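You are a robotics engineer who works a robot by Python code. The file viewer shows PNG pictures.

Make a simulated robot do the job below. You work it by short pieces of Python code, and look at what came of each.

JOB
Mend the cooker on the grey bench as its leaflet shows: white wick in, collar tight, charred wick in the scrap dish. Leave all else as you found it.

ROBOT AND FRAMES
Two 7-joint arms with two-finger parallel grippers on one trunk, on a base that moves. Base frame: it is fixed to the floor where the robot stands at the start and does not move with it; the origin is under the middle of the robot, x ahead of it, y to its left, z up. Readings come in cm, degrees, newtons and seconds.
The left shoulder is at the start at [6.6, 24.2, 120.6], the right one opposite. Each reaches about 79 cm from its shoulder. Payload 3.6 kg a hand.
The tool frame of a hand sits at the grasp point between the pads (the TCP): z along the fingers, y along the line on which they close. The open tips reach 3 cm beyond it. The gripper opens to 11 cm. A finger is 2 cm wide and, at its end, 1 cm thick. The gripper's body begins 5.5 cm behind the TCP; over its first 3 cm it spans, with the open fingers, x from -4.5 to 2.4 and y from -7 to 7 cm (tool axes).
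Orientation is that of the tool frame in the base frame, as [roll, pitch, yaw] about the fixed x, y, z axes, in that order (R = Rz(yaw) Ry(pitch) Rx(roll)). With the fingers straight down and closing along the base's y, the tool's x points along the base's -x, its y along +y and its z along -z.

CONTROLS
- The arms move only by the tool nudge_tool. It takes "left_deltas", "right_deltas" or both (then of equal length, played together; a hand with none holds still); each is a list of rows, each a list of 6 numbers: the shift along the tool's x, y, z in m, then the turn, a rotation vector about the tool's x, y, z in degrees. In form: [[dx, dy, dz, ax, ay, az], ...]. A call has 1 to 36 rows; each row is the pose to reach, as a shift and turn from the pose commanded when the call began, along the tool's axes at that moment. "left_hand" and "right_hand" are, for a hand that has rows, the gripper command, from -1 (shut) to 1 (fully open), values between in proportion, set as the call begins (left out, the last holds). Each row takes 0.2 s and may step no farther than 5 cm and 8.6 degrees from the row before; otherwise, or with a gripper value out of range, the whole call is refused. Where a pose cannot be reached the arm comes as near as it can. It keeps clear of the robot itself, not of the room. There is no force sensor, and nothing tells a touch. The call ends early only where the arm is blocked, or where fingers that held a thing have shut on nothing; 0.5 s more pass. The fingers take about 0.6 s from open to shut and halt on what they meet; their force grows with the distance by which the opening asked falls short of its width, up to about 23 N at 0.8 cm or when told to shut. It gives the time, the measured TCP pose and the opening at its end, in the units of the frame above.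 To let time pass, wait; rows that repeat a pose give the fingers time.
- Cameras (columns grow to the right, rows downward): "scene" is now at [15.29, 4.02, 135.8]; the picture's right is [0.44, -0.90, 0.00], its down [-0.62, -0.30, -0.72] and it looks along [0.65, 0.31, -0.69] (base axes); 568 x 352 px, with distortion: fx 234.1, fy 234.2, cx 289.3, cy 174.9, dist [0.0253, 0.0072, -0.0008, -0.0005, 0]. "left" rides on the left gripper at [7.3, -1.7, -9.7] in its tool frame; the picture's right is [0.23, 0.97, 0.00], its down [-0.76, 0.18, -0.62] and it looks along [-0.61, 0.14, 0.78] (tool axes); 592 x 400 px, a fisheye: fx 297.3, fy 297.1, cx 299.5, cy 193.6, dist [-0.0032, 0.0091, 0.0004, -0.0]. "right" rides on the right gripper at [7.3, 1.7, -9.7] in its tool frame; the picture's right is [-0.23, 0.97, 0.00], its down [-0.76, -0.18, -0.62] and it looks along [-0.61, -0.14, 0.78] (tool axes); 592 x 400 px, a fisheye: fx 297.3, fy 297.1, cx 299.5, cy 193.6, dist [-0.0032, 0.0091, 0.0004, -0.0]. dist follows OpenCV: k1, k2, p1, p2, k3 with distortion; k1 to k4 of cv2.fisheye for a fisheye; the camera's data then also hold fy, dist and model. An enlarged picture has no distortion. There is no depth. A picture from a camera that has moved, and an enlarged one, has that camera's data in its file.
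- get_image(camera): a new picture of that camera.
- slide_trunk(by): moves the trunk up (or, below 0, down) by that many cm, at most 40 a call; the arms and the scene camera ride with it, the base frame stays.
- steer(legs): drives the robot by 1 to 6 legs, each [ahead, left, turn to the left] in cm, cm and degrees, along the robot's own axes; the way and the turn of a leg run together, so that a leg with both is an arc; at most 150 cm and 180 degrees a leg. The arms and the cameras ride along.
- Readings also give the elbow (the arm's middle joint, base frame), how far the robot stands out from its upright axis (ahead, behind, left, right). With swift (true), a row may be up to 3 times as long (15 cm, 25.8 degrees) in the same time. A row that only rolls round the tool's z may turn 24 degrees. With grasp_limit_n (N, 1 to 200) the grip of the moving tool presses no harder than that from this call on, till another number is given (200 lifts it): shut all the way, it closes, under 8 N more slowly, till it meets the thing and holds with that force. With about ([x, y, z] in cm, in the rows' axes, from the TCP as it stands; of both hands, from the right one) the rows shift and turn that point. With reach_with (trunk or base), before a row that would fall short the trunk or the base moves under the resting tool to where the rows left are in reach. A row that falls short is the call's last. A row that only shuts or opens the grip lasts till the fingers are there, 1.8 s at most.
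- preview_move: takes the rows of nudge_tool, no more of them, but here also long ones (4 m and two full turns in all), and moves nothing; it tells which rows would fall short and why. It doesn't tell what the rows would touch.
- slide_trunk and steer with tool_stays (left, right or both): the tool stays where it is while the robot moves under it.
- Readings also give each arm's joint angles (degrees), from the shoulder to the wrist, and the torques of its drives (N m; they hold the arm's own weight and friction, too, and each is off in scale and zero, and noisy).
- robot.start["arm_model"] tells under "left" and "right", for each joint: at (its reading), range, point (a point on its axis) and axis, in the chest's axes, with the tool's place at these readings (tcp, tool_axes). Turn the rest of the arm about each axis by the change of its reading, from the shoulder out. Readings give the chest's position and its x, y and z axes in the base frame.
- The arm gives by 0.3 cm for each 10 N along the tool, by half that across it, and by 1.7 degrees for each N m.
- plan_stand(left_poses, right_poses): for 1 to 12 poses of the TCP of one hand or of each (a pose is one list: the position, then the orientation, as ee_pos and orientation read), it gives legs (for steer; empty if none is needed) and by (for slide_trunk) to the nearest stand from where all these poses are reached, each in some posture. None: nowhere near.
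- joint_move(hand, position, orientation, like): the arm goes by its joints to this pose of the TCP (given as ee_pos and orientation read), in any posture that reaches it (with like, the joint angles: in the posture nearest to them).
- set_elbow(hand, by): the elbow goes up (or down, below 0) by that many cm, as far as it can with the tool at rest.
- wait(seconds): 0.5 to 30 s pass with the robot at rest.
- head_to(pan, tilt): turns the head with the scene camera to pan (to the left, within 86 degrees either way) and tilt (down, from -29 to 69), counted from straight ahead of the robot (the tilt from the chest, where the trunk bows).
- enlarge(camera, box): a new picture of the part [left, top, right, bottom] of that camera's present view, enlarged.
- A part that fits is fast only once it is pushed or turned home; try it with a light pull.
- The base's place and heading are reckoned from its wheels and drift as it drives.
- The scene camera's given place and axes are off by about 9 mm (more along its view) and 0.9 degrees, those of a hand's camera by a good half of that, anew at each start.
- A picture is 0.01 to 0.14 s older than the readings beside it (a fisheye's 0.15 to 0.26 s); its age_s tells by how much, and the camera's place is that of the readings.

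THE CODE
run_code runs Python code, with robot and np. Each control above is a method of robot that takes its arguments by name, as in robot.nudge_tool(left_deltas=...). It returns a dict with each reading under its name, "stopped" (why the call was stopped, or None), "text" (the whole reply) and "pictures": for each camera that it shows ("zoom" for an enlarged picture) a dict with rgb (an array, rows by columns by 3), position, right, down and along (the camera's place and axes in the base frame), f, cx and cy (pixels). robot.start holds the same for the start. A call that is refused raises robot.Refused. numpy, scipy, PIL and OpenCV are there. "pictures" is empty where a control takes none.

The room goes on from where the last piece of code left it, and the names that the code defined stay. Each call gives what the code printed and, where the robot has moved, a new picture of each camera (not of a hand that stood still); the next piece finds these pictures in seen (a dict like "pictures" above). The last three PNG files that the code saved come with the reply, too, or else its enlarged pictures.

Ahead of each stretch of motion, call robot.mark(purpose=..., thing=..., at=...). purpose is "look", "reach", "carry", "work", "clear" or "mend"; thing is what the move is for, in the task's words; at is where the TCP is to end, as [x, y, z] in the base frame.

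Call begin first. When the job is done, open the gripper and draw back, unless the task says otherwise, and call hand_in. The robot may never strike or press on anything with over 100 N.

Request:
begin()

```text
The code runs in /workdir/runs/start0.
clock: 0.0
left_ee_pos: [33.75, 37.35, 113.91]
left_orientation: [180.0, 0.0, -179.9]
left_opening: 11.03
left_joint angles: [94.7, 82.2, -60.8, 126.2, 163.9, -145.0, 104.8]
left_joint torques: [7.26, 0.53, 6.02, -1.39, -0.02, 0.04, -0.02]
left_elbow: [13.49, 54.69, 121.92]
right_ee_pos: [34.53, 4.69, 106.45]
right_orientation: [179.9, 0.0, 179.9]
right_opening: 11.02
right_joint angles: [114.9, 4.8, -96.9, 107.1, 134.2, -95.8, 128.9]
right_joint torques: [12.55, 2.58, 7.69, -1.9, 0.18, 0.03, 0.02]
right_elbow: [36.59, -23.98, 129.64]
trunk travel left (down, up): [-32.1, 44.2]
robot x, y, heading: [0.33, 0.08, 0.2]
stands out: [43.2, 28.1, 61.6, 30.5]
chest position: [4.72, 0.04, 120.88]
chest axes: [[0.9916, 0.0, -0.1293], [0.0, 1.0, -0.0002], [0.1293, 0.0002, 0.9916]]
head pan, tilt: [25.8, 43.7]
at 0 s; pictures: scene, right, left
```

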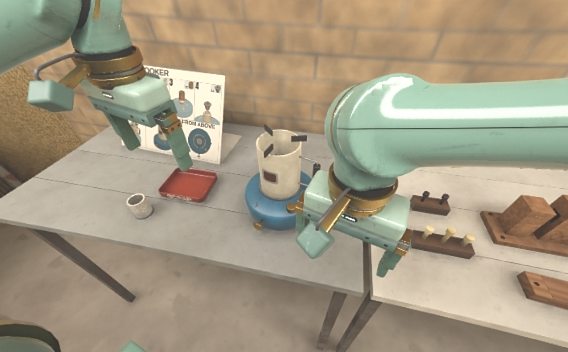

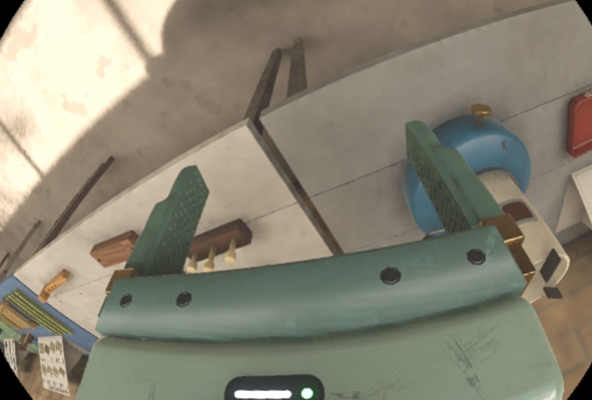

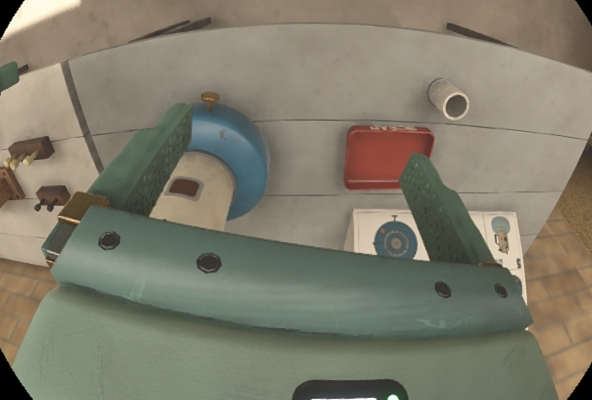

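```python
print(robot.start.keys())
print(robot.start['arm_model'])
from PIL import Image
r=robot.enlarge(camera='scene', box=[110,55,240,175])
print(r['text'])
p=r['pictures']['zoom']; print({k:v for k,v in p.items() if k!='rgb'}, p['rgb'].shape)
r=robot.enlarge(camera='scene', box=[230,115,340,240])
r=robot.enlarge(camera='scene', box=[110,150,230,240])
```

```text
dict_keys(['stopped', 'text', 'clock', 'left_ee_pos', 'left_orientation', 'left_opening', 'left_joint angles', 'left_joint torques', 'left_elbow', 'right_ee_pos', 'right_orientation', 'right_opening', 'right_joint angles', 'right_joint torques', 'right_elbow', 'trunk travel left (down, up)', 'robot x, y, heading', 'stands out', 'chest position', 'chest axes', 'head pan, tilt', 'pictures', 'arm_model'])
{'left': {'at': [94.67, 82.21, -60.79, 126.19, 163.86, -145.01, 104.79], 'range': [[-66.0, 170.0], [-23.0, 147.0], [-147.0, 147.0], [2.0, 144.0], [-164.0, 164.0], [-164.0, 164.0], [-172.0, 172.0]], 'point': [[1.94, 17.34, 0.02], [1.94, 24.15, 0.03], [3.21, 33.42, 0.13], [8.56, 54.71, 2.0], [15.67, 50.57, 7.07], [27.1, 37.24, 15.75], [27.81, 37.24, 10.29]], 'axis': [[0.0, -1.0, -0.0002], [-0.0818, -0.0002, 0.9966], [-0.1351, -0.9908, -0.0113], [0.5533, -0.066, -0.8304], [-0.5836, 0.6806, -0.4429], [-0.8952, 0.2197, 0.3878], [-0.1293, -0.0006, 0.9916]], 'slides': [False, False, False, False, False, False, False], 'tcp': [29.55, 37.25, -3.1], 'tool_axes': [[-0.9916, -0.0013, -0.1293], [-0.0013, 1.0, 0.0004], [0.1293, 0.0006, -0.9916]]}, 'right': {'at': [114.89, 4.8, -96.92, 107.08, 134.21, -95.83, 128.86], 'range': [[-66.0, 170.0], [-23.0, 147.0], [-147.0, 147.0], [2.0, 144.0], [-164.0, 164.0], [-164.0, 164.0], [-172.0, 172.0]], 'point': [[1.94, -17.39, 0.02], [1.94, -24.2, 0.02], [10.4, -24.98, 3.94], [30.51, -23.93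, 12.9], [31.8, -14.37, 12.21], [28.96, 4.63, 8.41], [29.68, 4.63, 2.96]], 'axis': [[0.0, -1.0, -0.0002], [0.4212, 0.0002, -0.9069], [0.9038, -0.0838, 0.4198], [-0.409, 0.1199, 0.9046], [-0.1449, 0.9702, -0.1942], [0.7337, 0.5435, -0.4078], [0.1303, 0.0004, -0.9915]], 'slides': [False, False, False, False, False, False, False], 'tcp': [31.44, 4.64, -10.43], 'tool_axes': [[-0.9915, -0.0001, -0.1303], [-0.0001, 1.0, 0.0004], [0.1303, 0.0004, -0.9915]]}}
2.95 times; it has an f, cx and cy of its own
{'position': array([ 15.29,   4.02, 135.8 ]), 'right': array([ 0.4356, -0.9002,  0.    ]), 'down': array([-0.6219, -0.3009, -0.723 ]), 'along': array([ 0.6508,  0.3149, -0.6908]), 'f': 690.8, 'cx': 615.8, 'cy': 350.2, 'age_s': 0.035} (351, 568, 3)
at 0 s; pictures: 002_zoom.png, 003_zoom.png, 004_zoom.png
```

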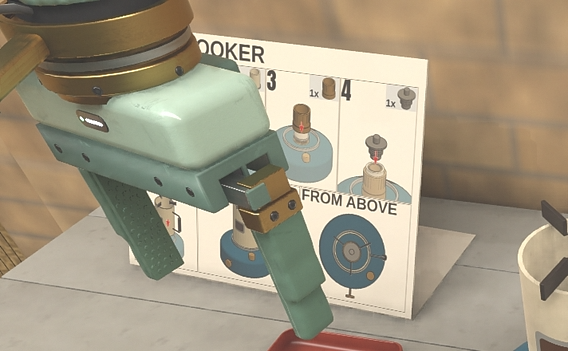

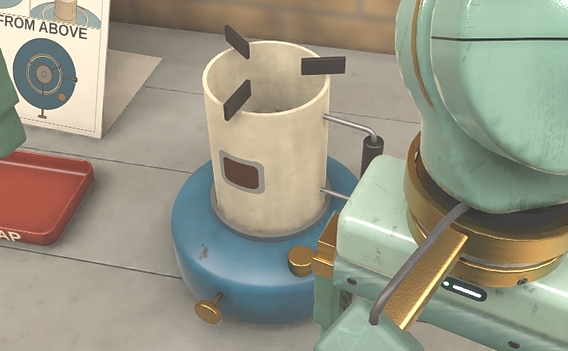

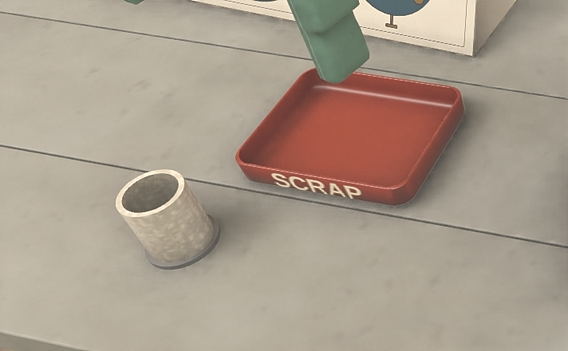

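```python
r=robot.enlarge(camera='left', box=[340,190,540,280])
r=robot.enlarge(camera='scene', box=[160,65,230,125])
r=robot.enlarge(camera='scene', box=[150,110,230,170])
```

```text
at 0 s; pictures: 005_zoom.png, 006_zoom.png, 007_zoom.png
```

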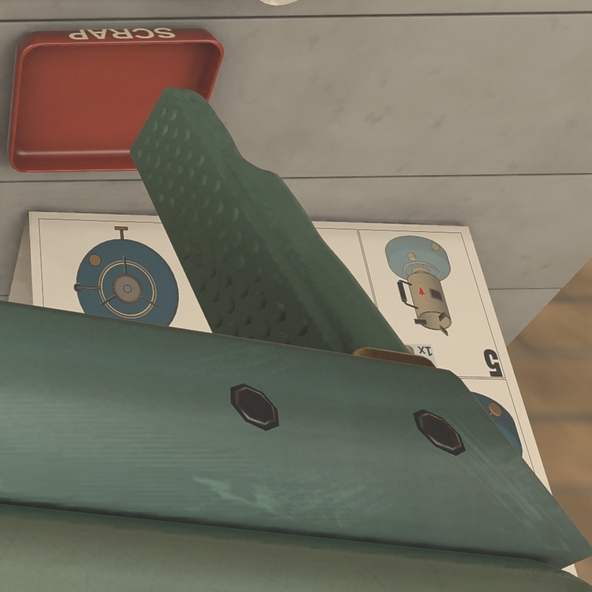

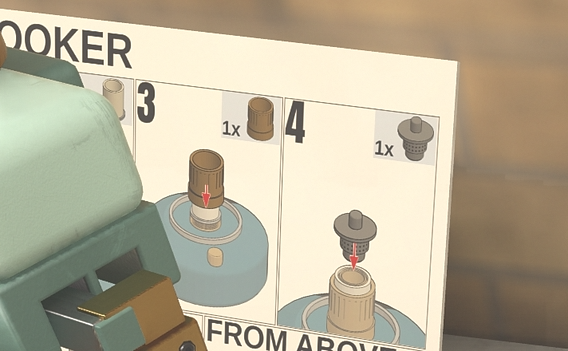

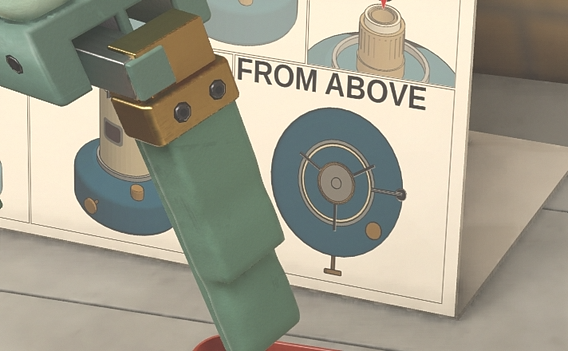

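```python
import cv2
from scipy.spatial.transform import Rotation as Rot
S=robot.start['pictures']
for k,p in S.items(): print(k,{a:b for a,b in p.items() if a!='rgb'})
def ray(p,u,v):
    K=np.array([[p['f'],0,p['cx']],[0,p.get('fy',p['f']),p['cy']],[0,0,1.]])
    pt=np.array([[[u,v]]],float)
    d=p.get('dist')
    if d is None: x,y=(u-p['cx'])/p['f'],(v-p['cy'])/p.get('fy',p['f'])
    elif 'fish' in str(p.get('model')): x,y=cv2.fisheye.undistortPoints(pt,K,np.array(d,float))[0,0]
    else: x,y=cv2.undistortPoints(pt,K,np.array(d,float))[0,0]
    w=np.array(p['right'])*x+np.array(p['down'])*y+np.array(p['along'])
    return np.array(p['position'],float), w/np.linalg.norm(w)
def proj(p,P):
    P=np.atleast_2d(np.array(P,float))-np.array(p['position'])
    c=np.stack([P@np.array(p['right']),P@np.array(p['down']),P@np.array(p['along'])],1)
    K=np.array([[p['f'],0,p['cx']],[0,p.get('fy',p['f']),p['cy']],[0,0,1.]])
    d=p.get('dist')
    if d is None: uv=c[:,:2]/c[:,2:]*[K[0,0],K[1,1]]+[p['cx'],p['cy']]
    elif 'fish' in str(p.get('model')): uv=cv2.fisheye.projectPoints(c[None],np.zeros(3),np.zeros(3),K,np.array(d,float))[0][0]
    else: uv=cv2.projectPoints(c,np.zeros(3),np.zeros(3),K,np.array(d,float))[0][:,0]
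    return uv
def onz(p,u,v,z):
    o,w=ray(p,u,v); return o+w*(z-o[2])/w[2]
def tri(*obs):
    A=np.zeros((3,3));b=np.zeros(3);R=[]
    for p,u,v in obs:
        o,w=ray(p,u,v);M=np.eye(3)-np.outer(w,w);A+=M;b+=M@o;R.append((o,M))
    X=np.linalg.solve(A,b)
    return X.round(2),[round(float(np.linalg.norm(M@(X-o))),2) for o,M in R]
def zoom(cam,box):
    return robot.enlarge(camera=cam,box=box)['pictures']['zoom']
def save(p,name,s=1):
    a=p['rgb'] if isinstance(p,dict) else p
    im=Image.fromarray(np.asarray(a).astype(np.uint8))
    if s!=1: im=im.resize((int(im.width*s),int(im.height*s)),Image.LANCZOS)
    im.save(name)
zs1=zoom('scene',[235,170,305,240]); zl1=zoom('left',[160,80,280,230]); zr1=zoom('right',[430,90,580,310])
```

```text
scene {'position': array([ 15.29,   4.02, 135.8 ]), 'right': array([ 0.4356, -0.9002,  0.    ]), 'down': array([-0.6219, -0.3009, -0.723 ]), 'along': array([ 0.6508,  0.3149, -0.6908]), 'f': 234.1, 'cx': 289.3, 'cy': 174.9, 'fy': 234.2, 'dist': array([ 0.0253,  0.0072, -0.0008, -0.0005,  0.    ]), 'model': 'radial', 'age_s': 0.035}
right {'position': array([ 27.26,   6.44, 116.1 ]), 'right': array([ 2.272e-01,  9.739e-01, -2.000e-04]), 'down': array([ 0.7619, -0.1777,  0.6229]), 'along': array([ 0.6066, -0.1416, -0.7823]), 'f': 297.3, 'cx': 299.5, 'cy': 193.6, 'fy': 297.1, 'dist': array([-0.0032,  0.0091,  0.0004, -0.    ]), 'model': 'fisheye', 'age_s': 0.195}
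left {'position': array([ 26.24,  35.4 , 123.61]), 'right': array([-0.2288,  0.9735, -0.0014]), 'down': array([0.7606, 0.1797, 0.6239]), 'along': array([ 0.6075,  0.1418, -0.7815]), 'f': 297.3, 'cx': 299.5, 'cy': 193.6, 'fy': 297.1, 'dist': array([-0.0032,  0.0091,  0.0004, -0.    ]), 'model': 'fisheye', 'age_s': 0.234}
at 0 s; pictures: 008_zoom.png, 009_zoom.png, 010_zoom.png
```

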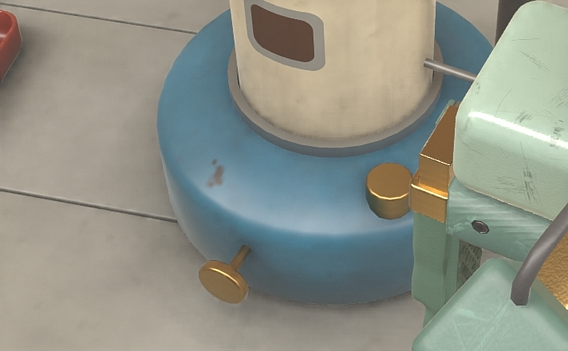

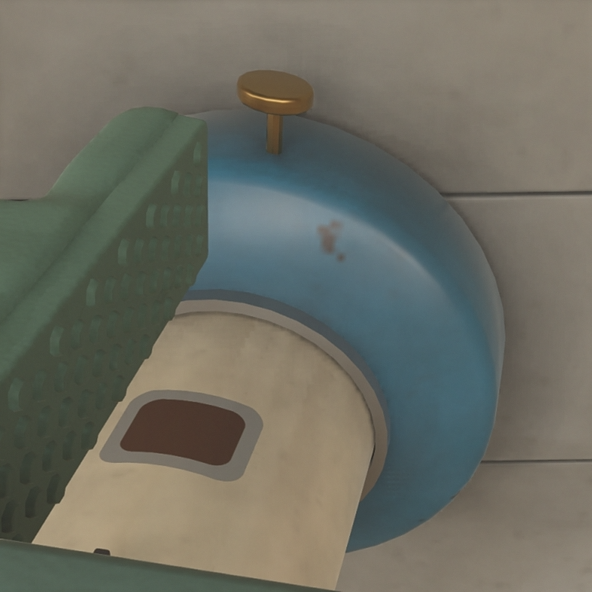

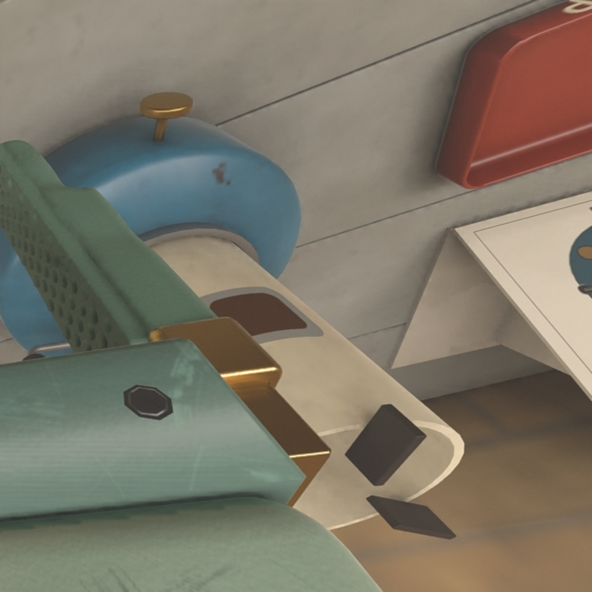

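```python
print('knob',tri((zs1,222,282),(zl1,275,87),(zr1,166,102)))
print('stain',tri((zs1,215,176),(zl1,329,239),(zr1,219,175)))
zs2=zoom('scene',[110,150,230,240]); zl2=zoom('left',[330,60,490,220]); zs3=zoom('scene',[245,118,325,188])
```

```text
knob (array([42.83, 26.21, 84.65]), [0.14, 0.5, 0.59])
stain (array([47.32, 29.  , 86.91]), [0.29, 0.38, 0.63])
at 0 s; pictures: 011_zoom.png, 012_zoom.png, 013_zoom.png
```

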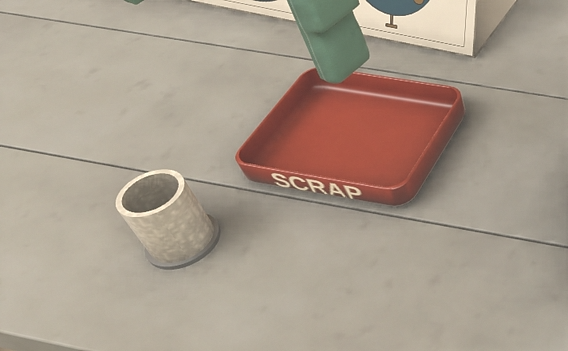

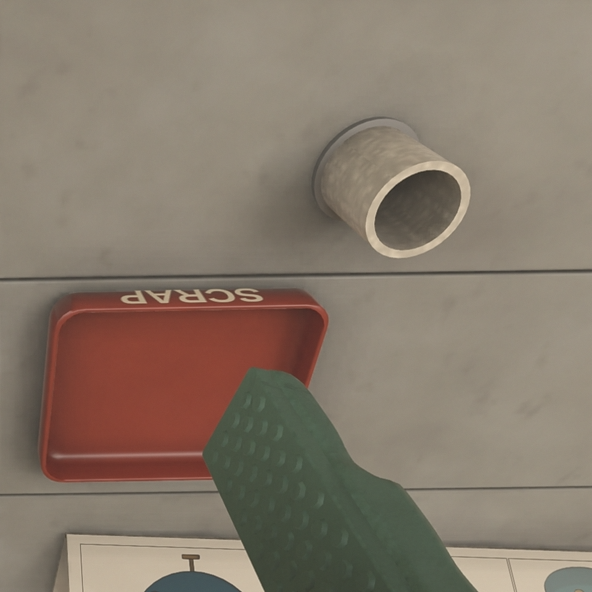

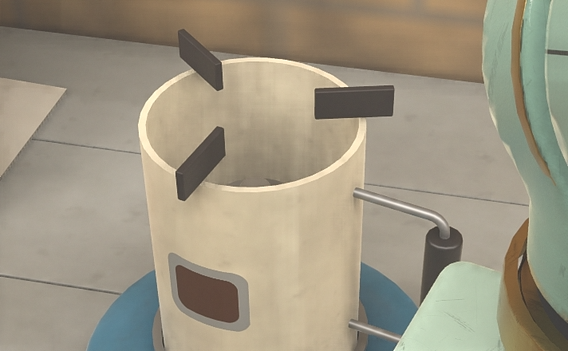

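```python
print('wick top',tri((zs2,150,193),(zl2,418,210)))
print('dish corner near-right',tri((zs2,400,189),(zl2,56,315)))
print('dish corner near-left',tri((zs2,238,158),(zl2,324,311)))
print('dish corner far-right',tri((zs2,458,88),(zl2,45,476)))
print('leaflet corner',tri((zs2,473,55),(zl2,67,534),(zr1,455,229)))
print('fin near outer top',tri((zs3,178,169),(zr1,388,405)))
print('fin near inner top',tri((zs3,222,127),(zr1,384,484)))
print('fin far',tri((zs3,181,30),(zr1,454,538)))
for z in (78,79,80):
    print(z,[onz(S['scene'],u,v,z).round(1) for u,v in [(0,220),(364,294),(372,297),(110,125),(368,200),(568,335)]])
    print(z,[onz(S['left'],u,v,z).round(1) for u,v in [(66,60),(300,23),(585,70)]])
```

```text
wick top (array([34.74, 60.79, 85.77]), [0.38, 0.38])
dish corner near-right (array([44.84, 47.57, 82.41]), [0.15, 0.15])
dish corner near-left (array([41.68, 61.67, 82.09]), [0.42, 0.42])
dish corner far-right (array([55.48, 50.53, 82.59]), [0.29, 0.29])
leaflet corner (array([62.12, 54.63, 79.98]), [0.09, 0.52, 0.6])
fin near outer top (array([ 52.22,  28.56, 101.4 ]), [0.0, 0.0])
fin near inner top (array([ 52.2 ,  25.83, 104.79]), [0.17, 0.17])
fin far (array([ 58.65,  31.6 , 104.68]), [0.25, 0.25])
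78 [array([17. , 96.4, 78. ]), array([41.3, -2.6, 78. ]), array([41.5, -4.4, 78. ]), array([ 63.8, 116.8,  78. ]), array([70.2,  2.6, 78. ]), array([ 52.2, -40.4,  78. ])]
78 [array([41.1, -5.1, 78. ]), array([30.7, 36.5, 78. ]), array([16.3, 93.6, 78. ])]
79 [array([17. , 94.8, 79. ]), array([40.9, -2.5, 79. ]), array([41. , -4.3, 79. ]), array([ 63. , 114.9,  79. ]), array([69.3,  2.6, 79. ]), array([ 51.5, -39.7,  79. ])]
79 [array([40.7, -4.2, 79. ]), array([30.6, 36.4, 79. ]), array([16.5, 92.3, 79. ])]
80 [array([16.9, 93.2, 80. ]), array([40.4, -2.4, 80. ]), array([40.6, -4.1, 80. ]), array([ 62.1, 112.9,  80. ]), array([68.3,  2.6, 80. ]), array([ 50.9, -38.9,  80. ])]
80 [array([40.4, -3.3, 80. ]), array([30.5, 36.4, 80. ]), array([16.7, 91. , 80. ])]
at 0 s; pictures: none, as the robot has not moved
```

```python
from scipy.optimize import least_squares
def circ(P):
    P=np.array(P);A=np.c_[2*P[:,:2],np.ones(len(P))];b=(P[:,:2]**2).sum(1)
    s=np.linalg.lstsq(A,b,rcond=None)[0];r=np.sqrt(s[2]+s[0]**2+s[1]**2)
    return s[:2].round(2),round(r,2),round(float(np.std(np.linalg.norm(P[:,:2]-s[:2],axis=1))),3)
rim=[(138,125),(160,87),(250,57),(310,66),(366,128),(345,160),(300,184),(250,192),(160,166)]
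for z in (102,103,104): print(z,circ([onz(zs3,u,v,z) for u,v in rim]))
ring=[(228,75),(240,112),(280,143),(335,155),(390,145),(425,116),(442,80)]
ringl=[(178,302),(230,299),(300,318),(355,355),(385,410),(384,460),(365,497)]
for z in (88,89,90): print(z,circ([onz(zs1,u,v,z) for u,v in ring]),circ([onz(zl1,u,v,z) for u,v in ringl]))
print('cap',onz(zs1,389,180,89.5))
wt=[(115,205),(130,181),(165,169),(184,182),(170,207),(135,217)]
print('wick',circ([onz(zs2,u,v,85.8) for u,v in wt]))
print(robot.plan_stand(left_poses=[[56,28.5,95,180,0,180],[35,61,84,180,0,180],[49,56,86,180,0,180]],right_poses=[[56,28.5,93,180,0,180],[56,28.5,115,180,0,180],[58,12,95,180,0,180]]))
```

```text
102 (array([56.49, 26.85]), np.float64(5.53), 0.029)
103 (array([55.28, 26.17]), np.float64(5.36), 0.029)
104 (array([54.06, 25.5 ]), np.float64(5.2), 0.028)
88 (array([55.68, 26.37]), np.float64(6.0), 0.074) (array([55.77, 26.4 ]), np.float64(6.06), 0.065)
89 (array([54.83, 25.9 ]), np.float64(5.87), 0.072) (array([54.94, 26.65]), np.float64(5.89), 0.063)
90 (array([53.99, 25.43]), np.float64(5.75), 0.071) (array([54.11, 26.91]), np.float64(5.72), 0.061)
cap [48.94609962 19.84383309 89.5       ]
wick (array([35.09, 60.57]), np.float64(2.26), 0.06)
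{'stopped': None, 'text': 'legs: [[15.0, 30.0, 0.0]]\nby: 10.0', 'legs': [[15.0, 30.0, 0.0]], 'by': 10.0, 'pictures': {}}
at 0 s; pictures: scene
```

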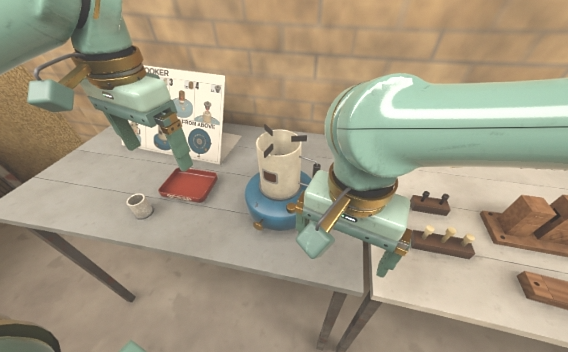

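```python
AM=robot.start['arm_model']
def fk(h,q,full=False):
    m=AM[h];R=np.eye(3);t=np.zeros(3);pts=[]
    for i in range(7):
        a=np.array(m['axis'][i]);a=a/np.linalg.norm(a);p=np.array(m['point'][i])
        pts.append(R@p+t)
        Ri=Rot.from_rotvec(a*np.radians(q[i]-m['at'][i])).as_matrix()
        t=R@(p-Ri@p)+t;R=R@Ri
    P=R@np.array(m['tcp'])+t;Rt=R@np.array(m['tool_axes']).T
    return (P,Rt,pts) if full else (P,Rt)
def RPY(o): return Rot.from_euler('xyz',o,degrees=True).as_matrix()
def ik(h,P,R,chest,q0):
    cp,cR=chest
    Pc=cR.T@(np.array(P)-cp);Rc=cR.T@R
    rg=np.array(AM[h]['range']);q0=np.clip(np.array(q0,float),rg[:,0]+1.1,rg[:,1]-1.1)
    def f(q):
        p,r=fk(h,q);return np.r_[p-Pc,np.degrees(Rot.from_matrix(r@Rc.T).as_rotvec())*.3,(q-q0)*0.002]
    s=least_squares(f,q0,bounds=(rg[:,0]+1,rg[:,1]-1))
    return s.x.round(0),round(float(np.linalg.norm(s.fun[:6])),2)
def chest_of(r): return np.array(r['chest position']),np.array(r['chest axes']).T
st=robot.start
cp,cR=chest_of(st)
for h in('left','right'):
    P,R=fk(h,st[h+'_joint angles']);print(cp+cR@P,(cR@R).round(2).tolist())
th=np.radians(13.8);Rz=Rot.from_euler('z',th).as_matrix()
for (u,v,dz) in [(8,18,0),(12,18,0),(12,18,6),(15,20,6)]:
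    b=Rz@[u,v,0];ch=(b+Rz@(cp-[.33,.08,0])+[0,0,dz],Rz@cR)
    print('stand',u,v,dz,b.round(1))
    for h,P in [('left',[55.5,26.3,93]),('left',[55.5,26.3,105]),('left',[35,60.7,84]),('left',[49,56,86]),('right',[55.5,26.3,92]),('right',[57,17,115]),('right',[58,4,88])]:
        print('  ',h,P,ik(h,P,RPY([180,0,193.8]),ch,st[h+'_joint angles']))
```

```text
[ 33.61318381  37.27098868 113.98632559] [[-1.0, -0.0, -0.0], [-0.0, 1.0, -0.0], [0.0, -0.0, -1.0]]
[ 34.53454544   4.68975817 106.48395331] [[-1.0, 0.0, 0.0], [0.0, 1.0, 0.0], [-0.0, 0.0, -1.0]]
stand 8 18 0 [ 3.5 19.4  0. ]
   left [55.5, 26.3, 93] (array([  82.,   -5.,  -81.,   58.,  107., -110.,   97.]), 0.0)
   left [55.5, 26.3, 105] (array([  93.,   -5.,  -75.,   60.,  123., -126.,  108.]), 0.0)
   left [35, 60.7, 84] (array([ 54.,  63., -70., 110.,  94., -93.,  74.]), 0.0)
   left [49, 56, 86] (array([  67.,   38.,  -70.,   82.,   99., -104.,   73.]), 0.0)
   right [55.5, 26.3, 92] (array([  93.,   15., -102.,   78.,  116.,  -91.,   90.]), 0.0)
   right [57, 17, 115] (array([ 117.,   30.,  -94.,   86.,  147., -119.,   97.]), 0.0)
   right [58, 4, 88] (array([  91.,   49., -105.,   94.,  108.,  -83.,   71.]), 0.0)
stand 12 18 0 [ 7.4 20.3  0. ]
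   left [55.5, 26.3, 93] (array([  78.,   -1.,  -79.,   72.,  107., -116.,  109.]), 0.0)
   left [55.5, 26.3, 105] (array([  91.,   -1.,  -75.,   74.,  126., -129.,  120.]), 0.0)
   left [35, 60.7, 84] (array([ 53.,  69., -74., 118.,  91., -90.,  77.]), 0.0)
   left [49, 56, 86] (array([  63.,   43.,  -69.,   93.,   99., -106.,   80.]), 0.0)
   right [55.5, 26.3, 92] (array([  94.,   18., -104.,   89.,  114.,  -90.,   98.]), 0.0)
   right [57, 17, 115] (array([ 119.,   34.,  -95.,   97.,  148., -117.,  102.]), 0.0)
   right [58, 4, 88] (array([  92.,   53., -108.,  104.,  104.,  -82.,   77.]), 0.0)
stand 12 18 6 [ 7.4 20.3  0. ]
   left [55.5, 26.3, 93] (array([  74.,   -2.,  -83.,   66.,   99., -106.,  101.]), 0.0)
   left [55.5, 26.3, 105] (array([  84.,   -1.,  -76.,   74.,  116., -123.,  115.]), 0.0)
   left [35, 60.7, 84] (array([ 48.,  64., -76., 110.,  82., -81.,  73.]), 0.0)
   left [49, 56, 86] (array([ 60.,  41., -73.,  86.,  91., -95.,  73.]), 0.0)
   right [55.5, 26.3, 92] (array([  89.,   16., -107.,   84.,  107.,  -83.,   95.]), 0.0)
   right [57, 17, 115] (array([ 112.,   35.,  -96.,  101.,  138., -110.,  100.]), 0.0)
   right [58, 4, 88] (array([  86.,   50., -111.,   98.,   97.,  -73.,   73.]), 0.0)
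stand 15 20 6 [ 9.8 23.   0. ]
   left [55.5, 26.3, 93] (array([  72.,   -4.,  -83.,   71.,   98., -108.,  108.]), 0.0)
   left [55.5, 26.3, 105] (array([  84.,   -3.,  -77.,   78.,  117., -124.,  121.]), 0.0)
   left [35, 60.7, 84] (array([ 46.,  65., -78., 117.,  78., -82.,  80.]), 0.0)
   left [49, 56, 86] (array([ 57.,  42., -73.,  94.,  89., -97.,  80.]), 0.0)
   right [55.5, 26.3, 92] (array([  89.,   21., -108.,   95.,  104.,  -83.,  100.]), 0.0)
   right [57, 17, 115] (array([ 114.,   41.,  -97.,  109.,  138., -109.,  103.]), 0.0)
   right [58, 4, 88] (array([  87.,   55., -114.,  105.,   94.,  -71.,   74.]), 0.0)
at 0 s; pictures: none, as the robot has not moved
```

```python
robot.mark(purpose='reach',thing='cooker',at=[37.8,32.7,106.5])
r=robot.steer(legs=[[7.5,19.0,13.6]])
print(r['text'])
r=robot.head_to(pan=4,tilt=42)
print(r['text'])
zleaf=zoom('scene',[130,40,270,180])
```

```text
clock: 1.9
left_ee_pos: [29.65, 64.32, 113.92]
left_orientation: [-179.9, -0.1, -166.6]
left_opening: 11.03
left_joint angles: [94.8, 82.1, -60.8, 126.1, 164.0, -145.2, 104.9]
left_joint torques: [7.33, 0.42, 6.13, -1.44, 0.01, 0.11, -0.06]
left_elbow: [5.63, 76.5, 121.7]
right_ee_pos: [37.88, 32.88, 106.29]
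right_orientation: [-179.9, 0.0, -166.7]
right_opening: 11.02
right_joint angles: [114.8, 4.8, -96.9, 107.0, 134.2, -95.8, 128.8]
right_joint torques: [12.67, 2.03, 7.69, -1.99, 0.2, -0.05, -0.01]
right_elbow: [46.32, 5.22, 129.45]
trunk travel left (down, up): [-32.1, 44.2]
robot x, y, heading: [5.42, 20.12, 13.3]
stands out: [43.2, 32.7, 61.7, 30.4]
chest position: [9.86, 21.34, 120.78]
chest axes: [[0.9649, 0.2284, -0.1295], [-0.2305, 0.9731, -0.0011], [0.1258, 0.0309, 0.9916]]
head pan, tilt: [25.8, 43.7]
clock: 3.2
left_ee_pos: [29.52, 64.29, 113.86]
left_orientation: [180.0, -0.1, -166.6]
left_opening: 11.03
left_joint angles: [94.8, 82.1, -60.8, 126.1, 164.0, -145.2, 104.9]
left_joint torques: [7.24, 0.33, 6.08, -1.33, -0.03, 0.03, -0.01]
left_elbow: [5.87, 76.39, 121.66]
right_ee_pos: [37.79, 32.7, 106.4]
right_orientation: [180.0, 0.0, -166.7]
right_opening: 11.02
right_joint angles: [114.8, 4.8, -96.9, 107.0, 134.2, -95.8, 128.8]
right_joint torques: [12.71, 2.3, 7.97, -1.88, 0.07, 0.03, 0.01]
right_elbow: [46.49, 5.4, 129.47]
trunk travel left (down, up): [-32.1, 44.2]
robot x, y, heading: [5.42, 20.07, 13.3]
stands out: [43.2, 32.7, 61.6, 30.5]
chest position: [9.83, 21.21, 120.76]
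chest axes: [[0.965, 0.2281, -0.1293], [-0.2301, 0.9732, -0.0002], [0.1258, 0.03, 0.9916]]
head pan, tilt: [3.9, 42.1]
at 3 s; pictures: scene, right, left, 018_zoom.png
```

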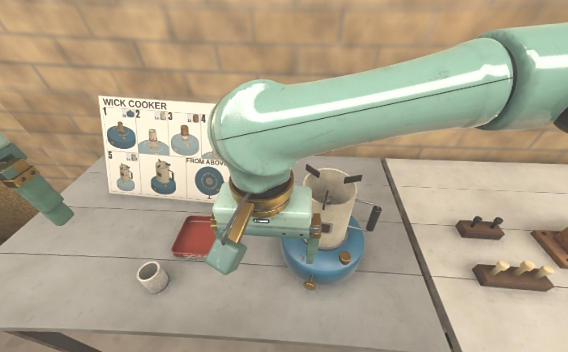

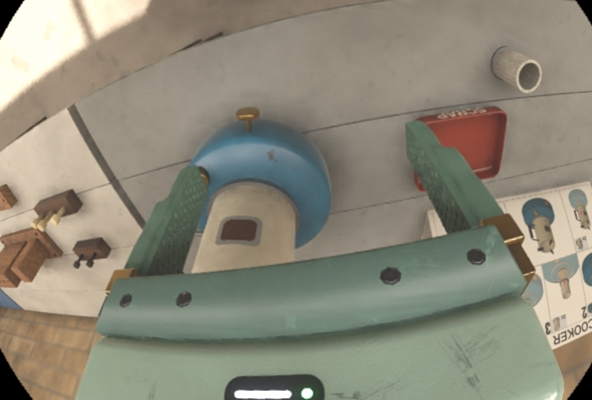

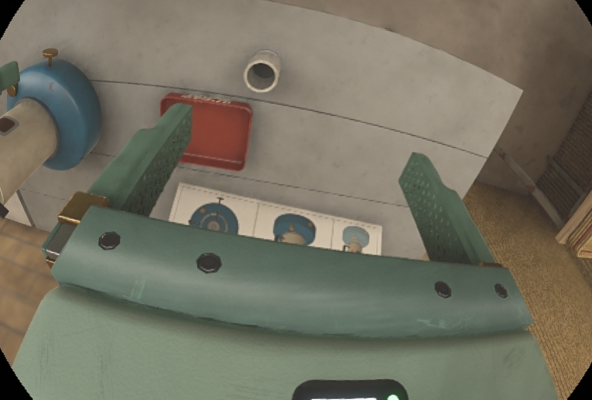

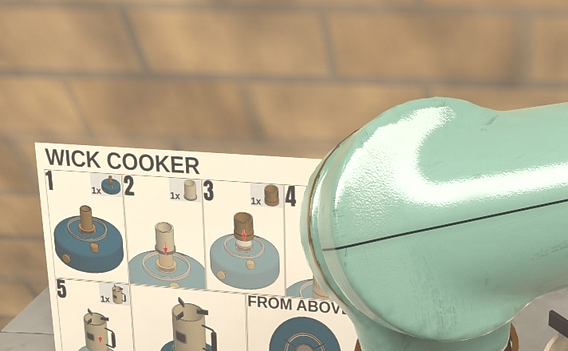

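```python
S1=dict(seen)
z=zoom('scene',[100,105,172,158]); save(z,'a.png',2)
z=zoom('scene',[150,105,215,158]); save(z,'b.png',2)
z=zoom('scene',[104,148,190,200]); save(z,'c.png',2)
```

```text
at 3 s; pictures: a.png, b.png, c.png
```

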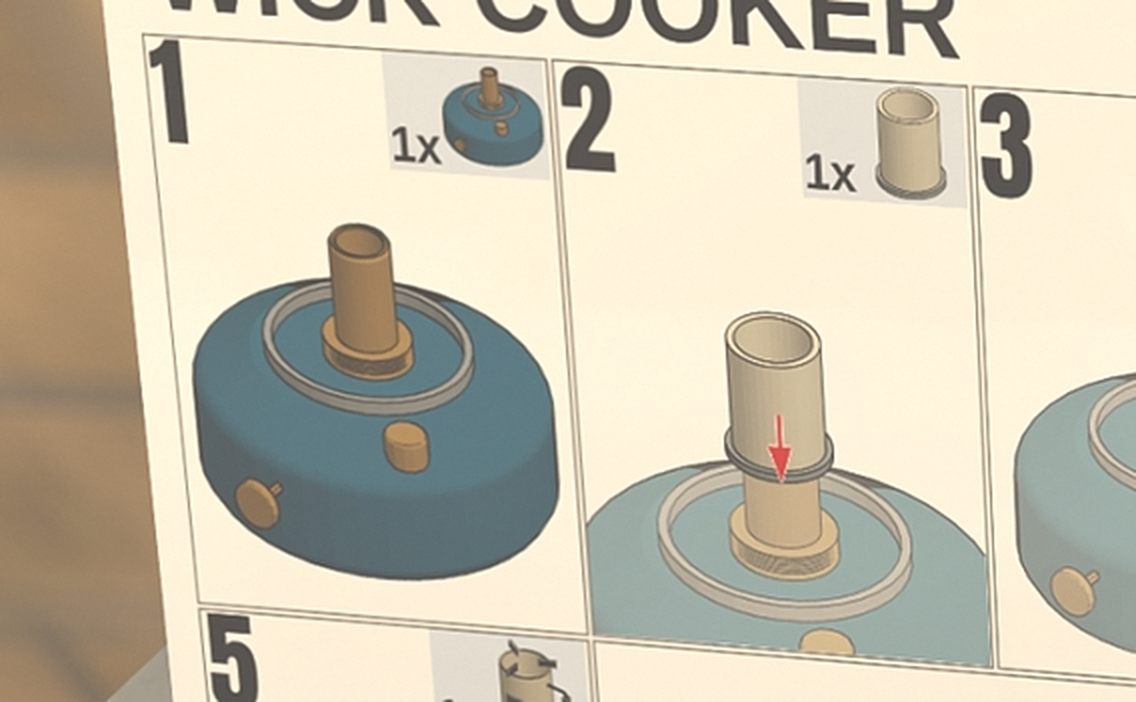

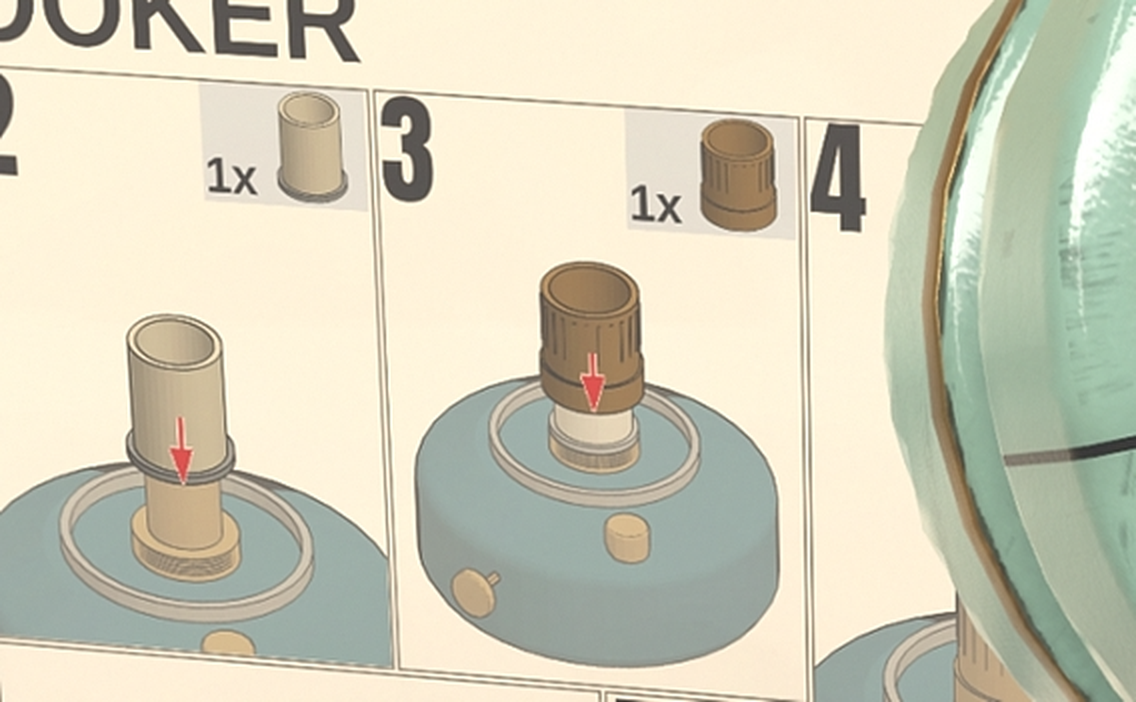

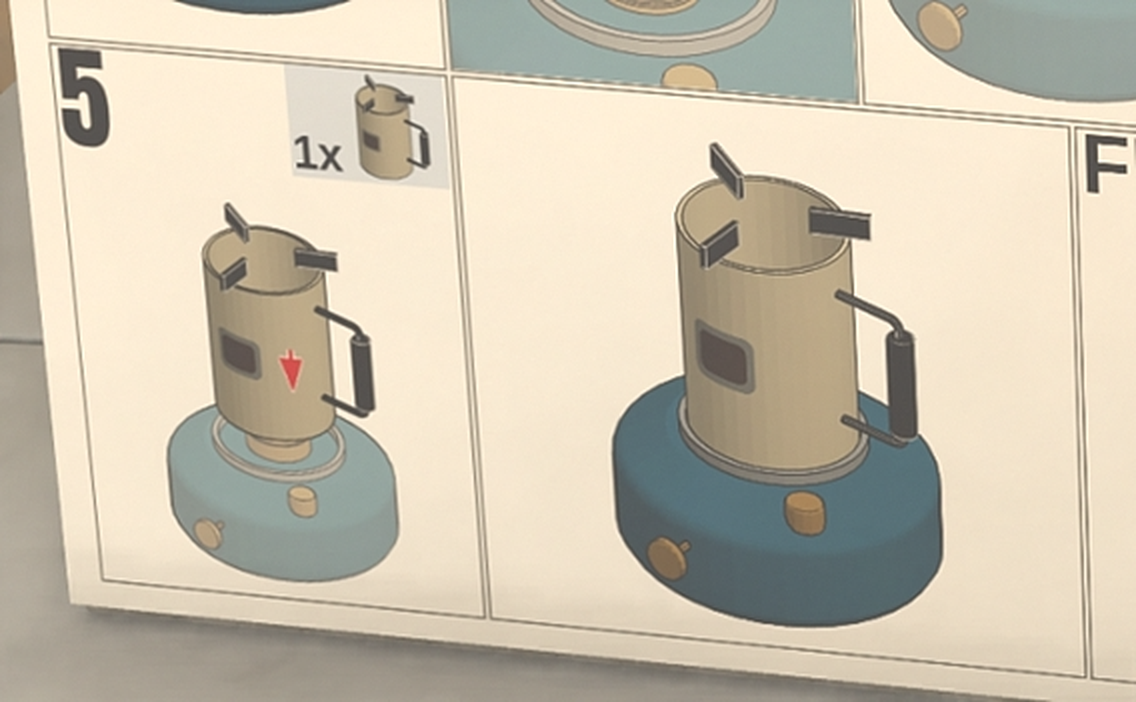

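```python
zs4=zoom('scene',[295,155,395,245]); save(zs4,'a.png',2)
zs5=zoom('scene',[275,215,385,295]); save(zs5,'b.png',2)
zr4=zoom('right',[175,100,345,275]); save(zr4,'c.png',1.5)
```

```text
at 3 s; pictures: a.png, b.png, c.png
```

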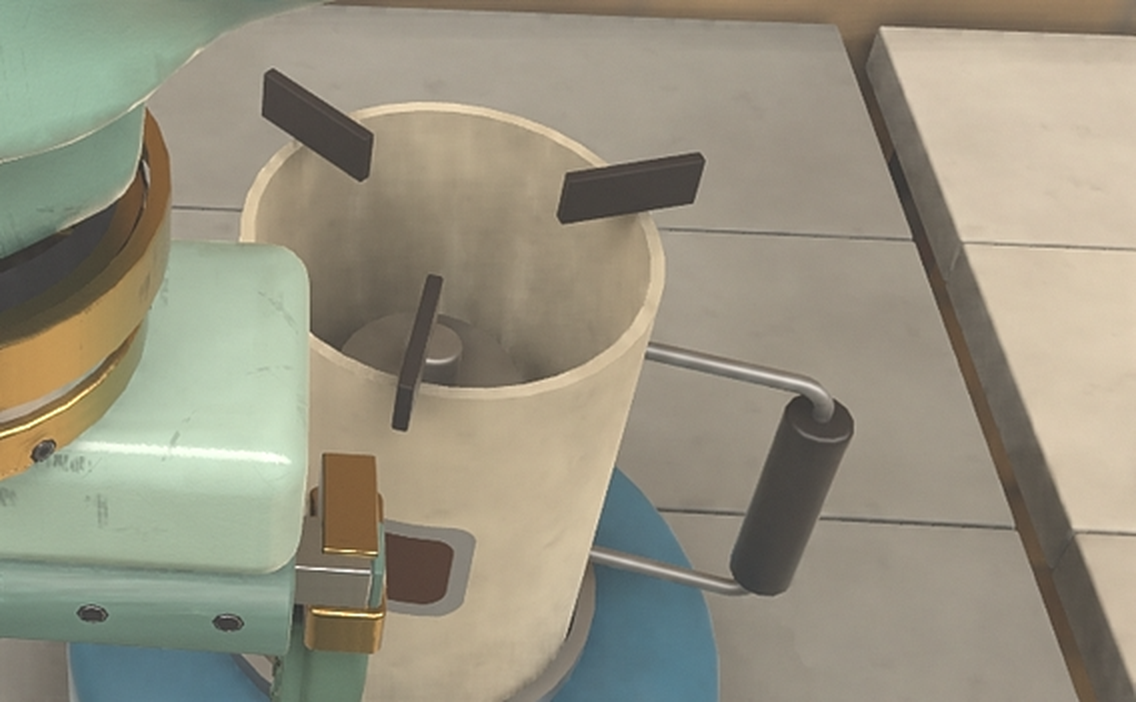

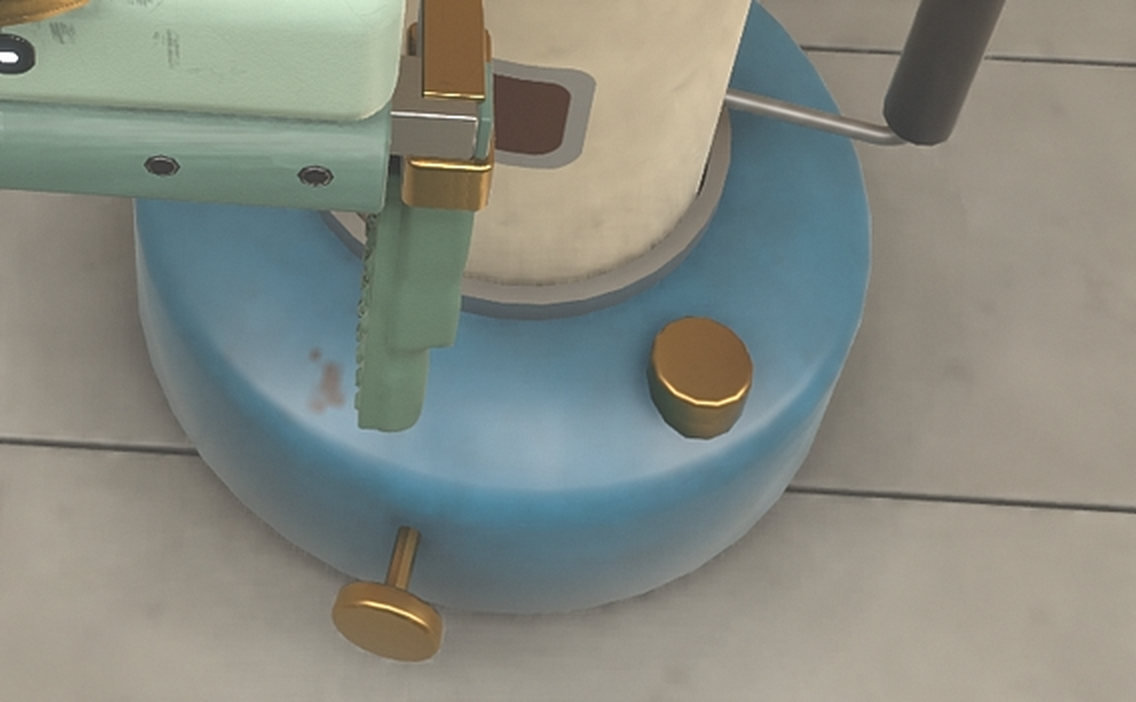

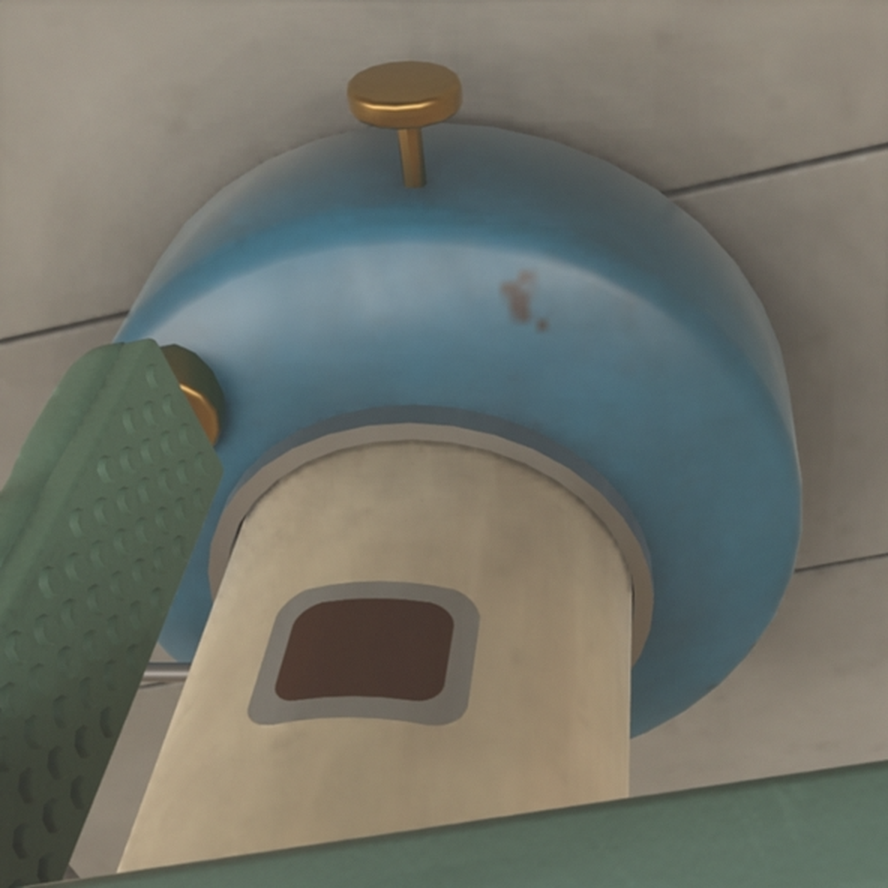

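```python
zs6=zoom('scene',[100,185,230,300]); save(zs6,'a.png',2)
zr6=zoom('right',[415,35,560,200]); save(zr6,'b.png',1.5)
zl6=zoom('left',[150,40,300,200]); save(zl6,'c.png',1.5)
```

```text
at 3 s; pictures: a.png, b.png, c.png
```

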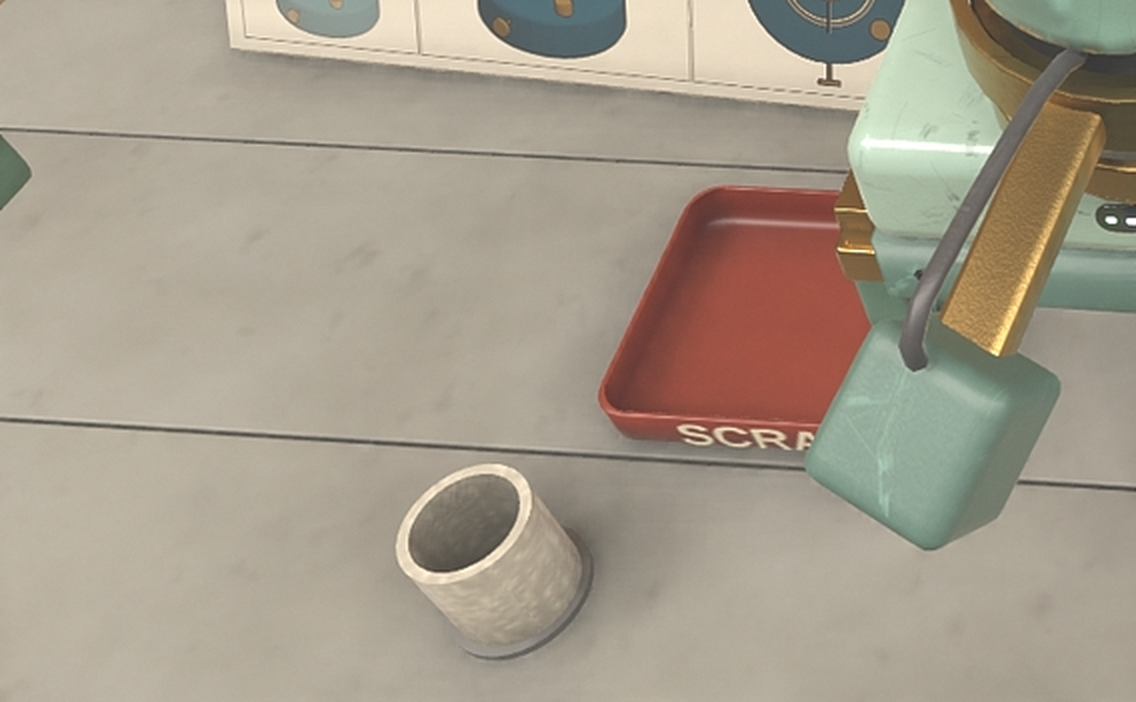

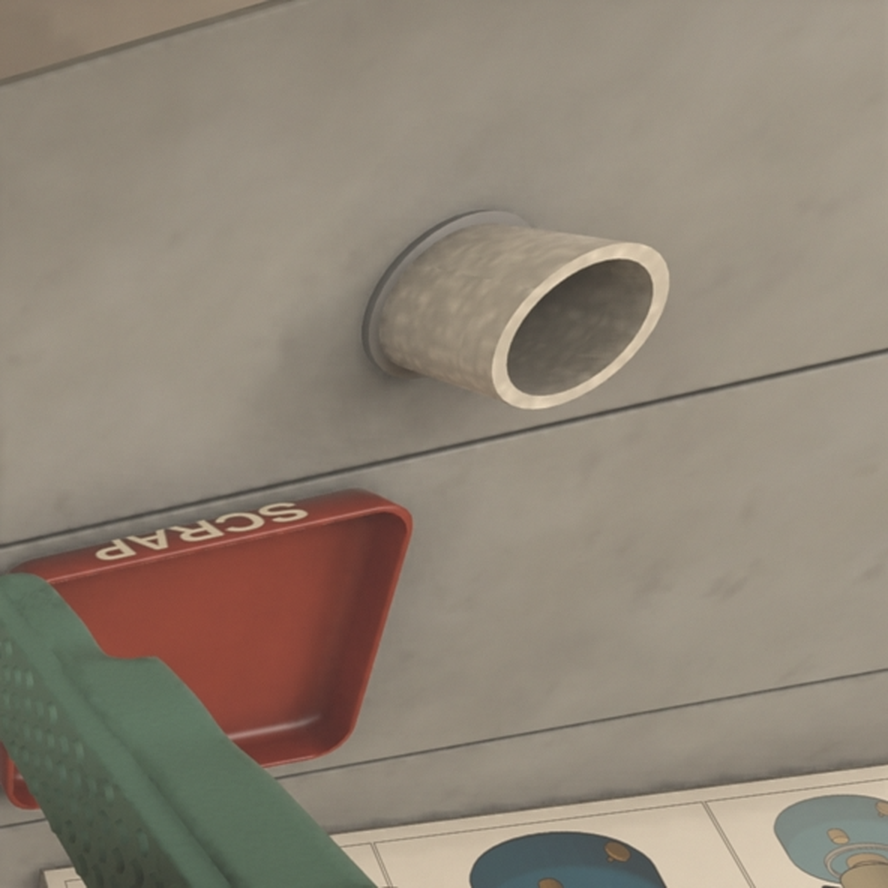

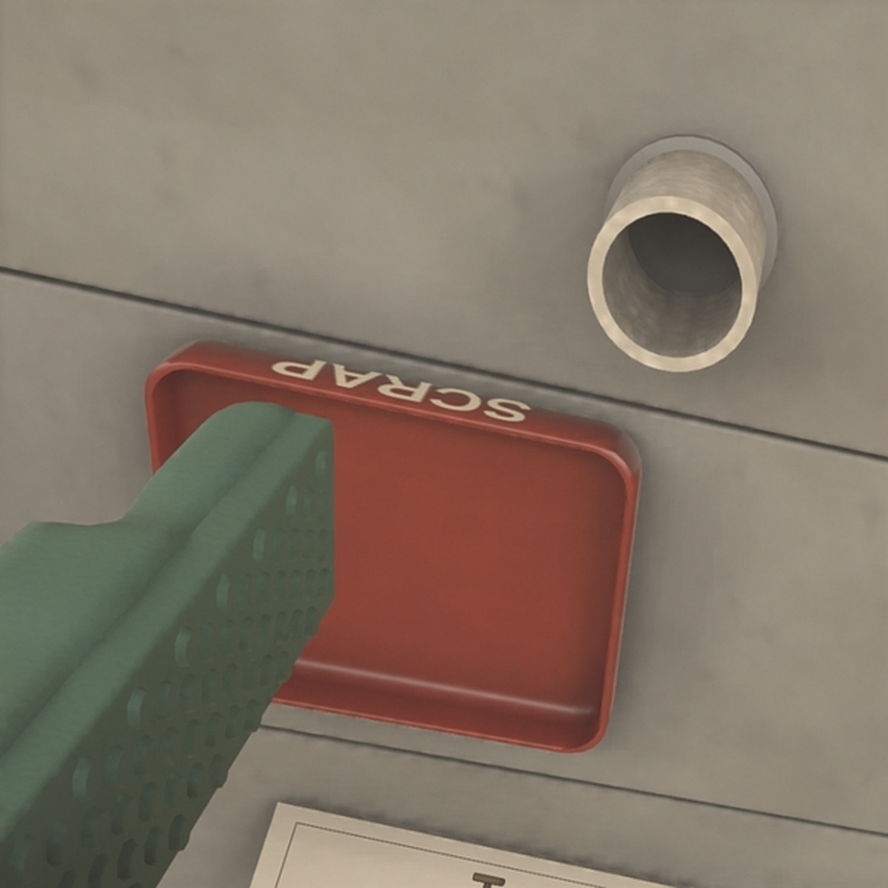

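```python
zl7=zoom('left',[0,40,120,220]); save(zl7,'a.png',1.5)
zs7=zoom('scene',[125,245,185,300]); save(zs7,'b.png',2)
zl8=zoom('left',[228,38,298,108]); save(zl8,'c.png',1.5)
```

```text
at 3 s; pictures: a.png, b.png, c.png
```

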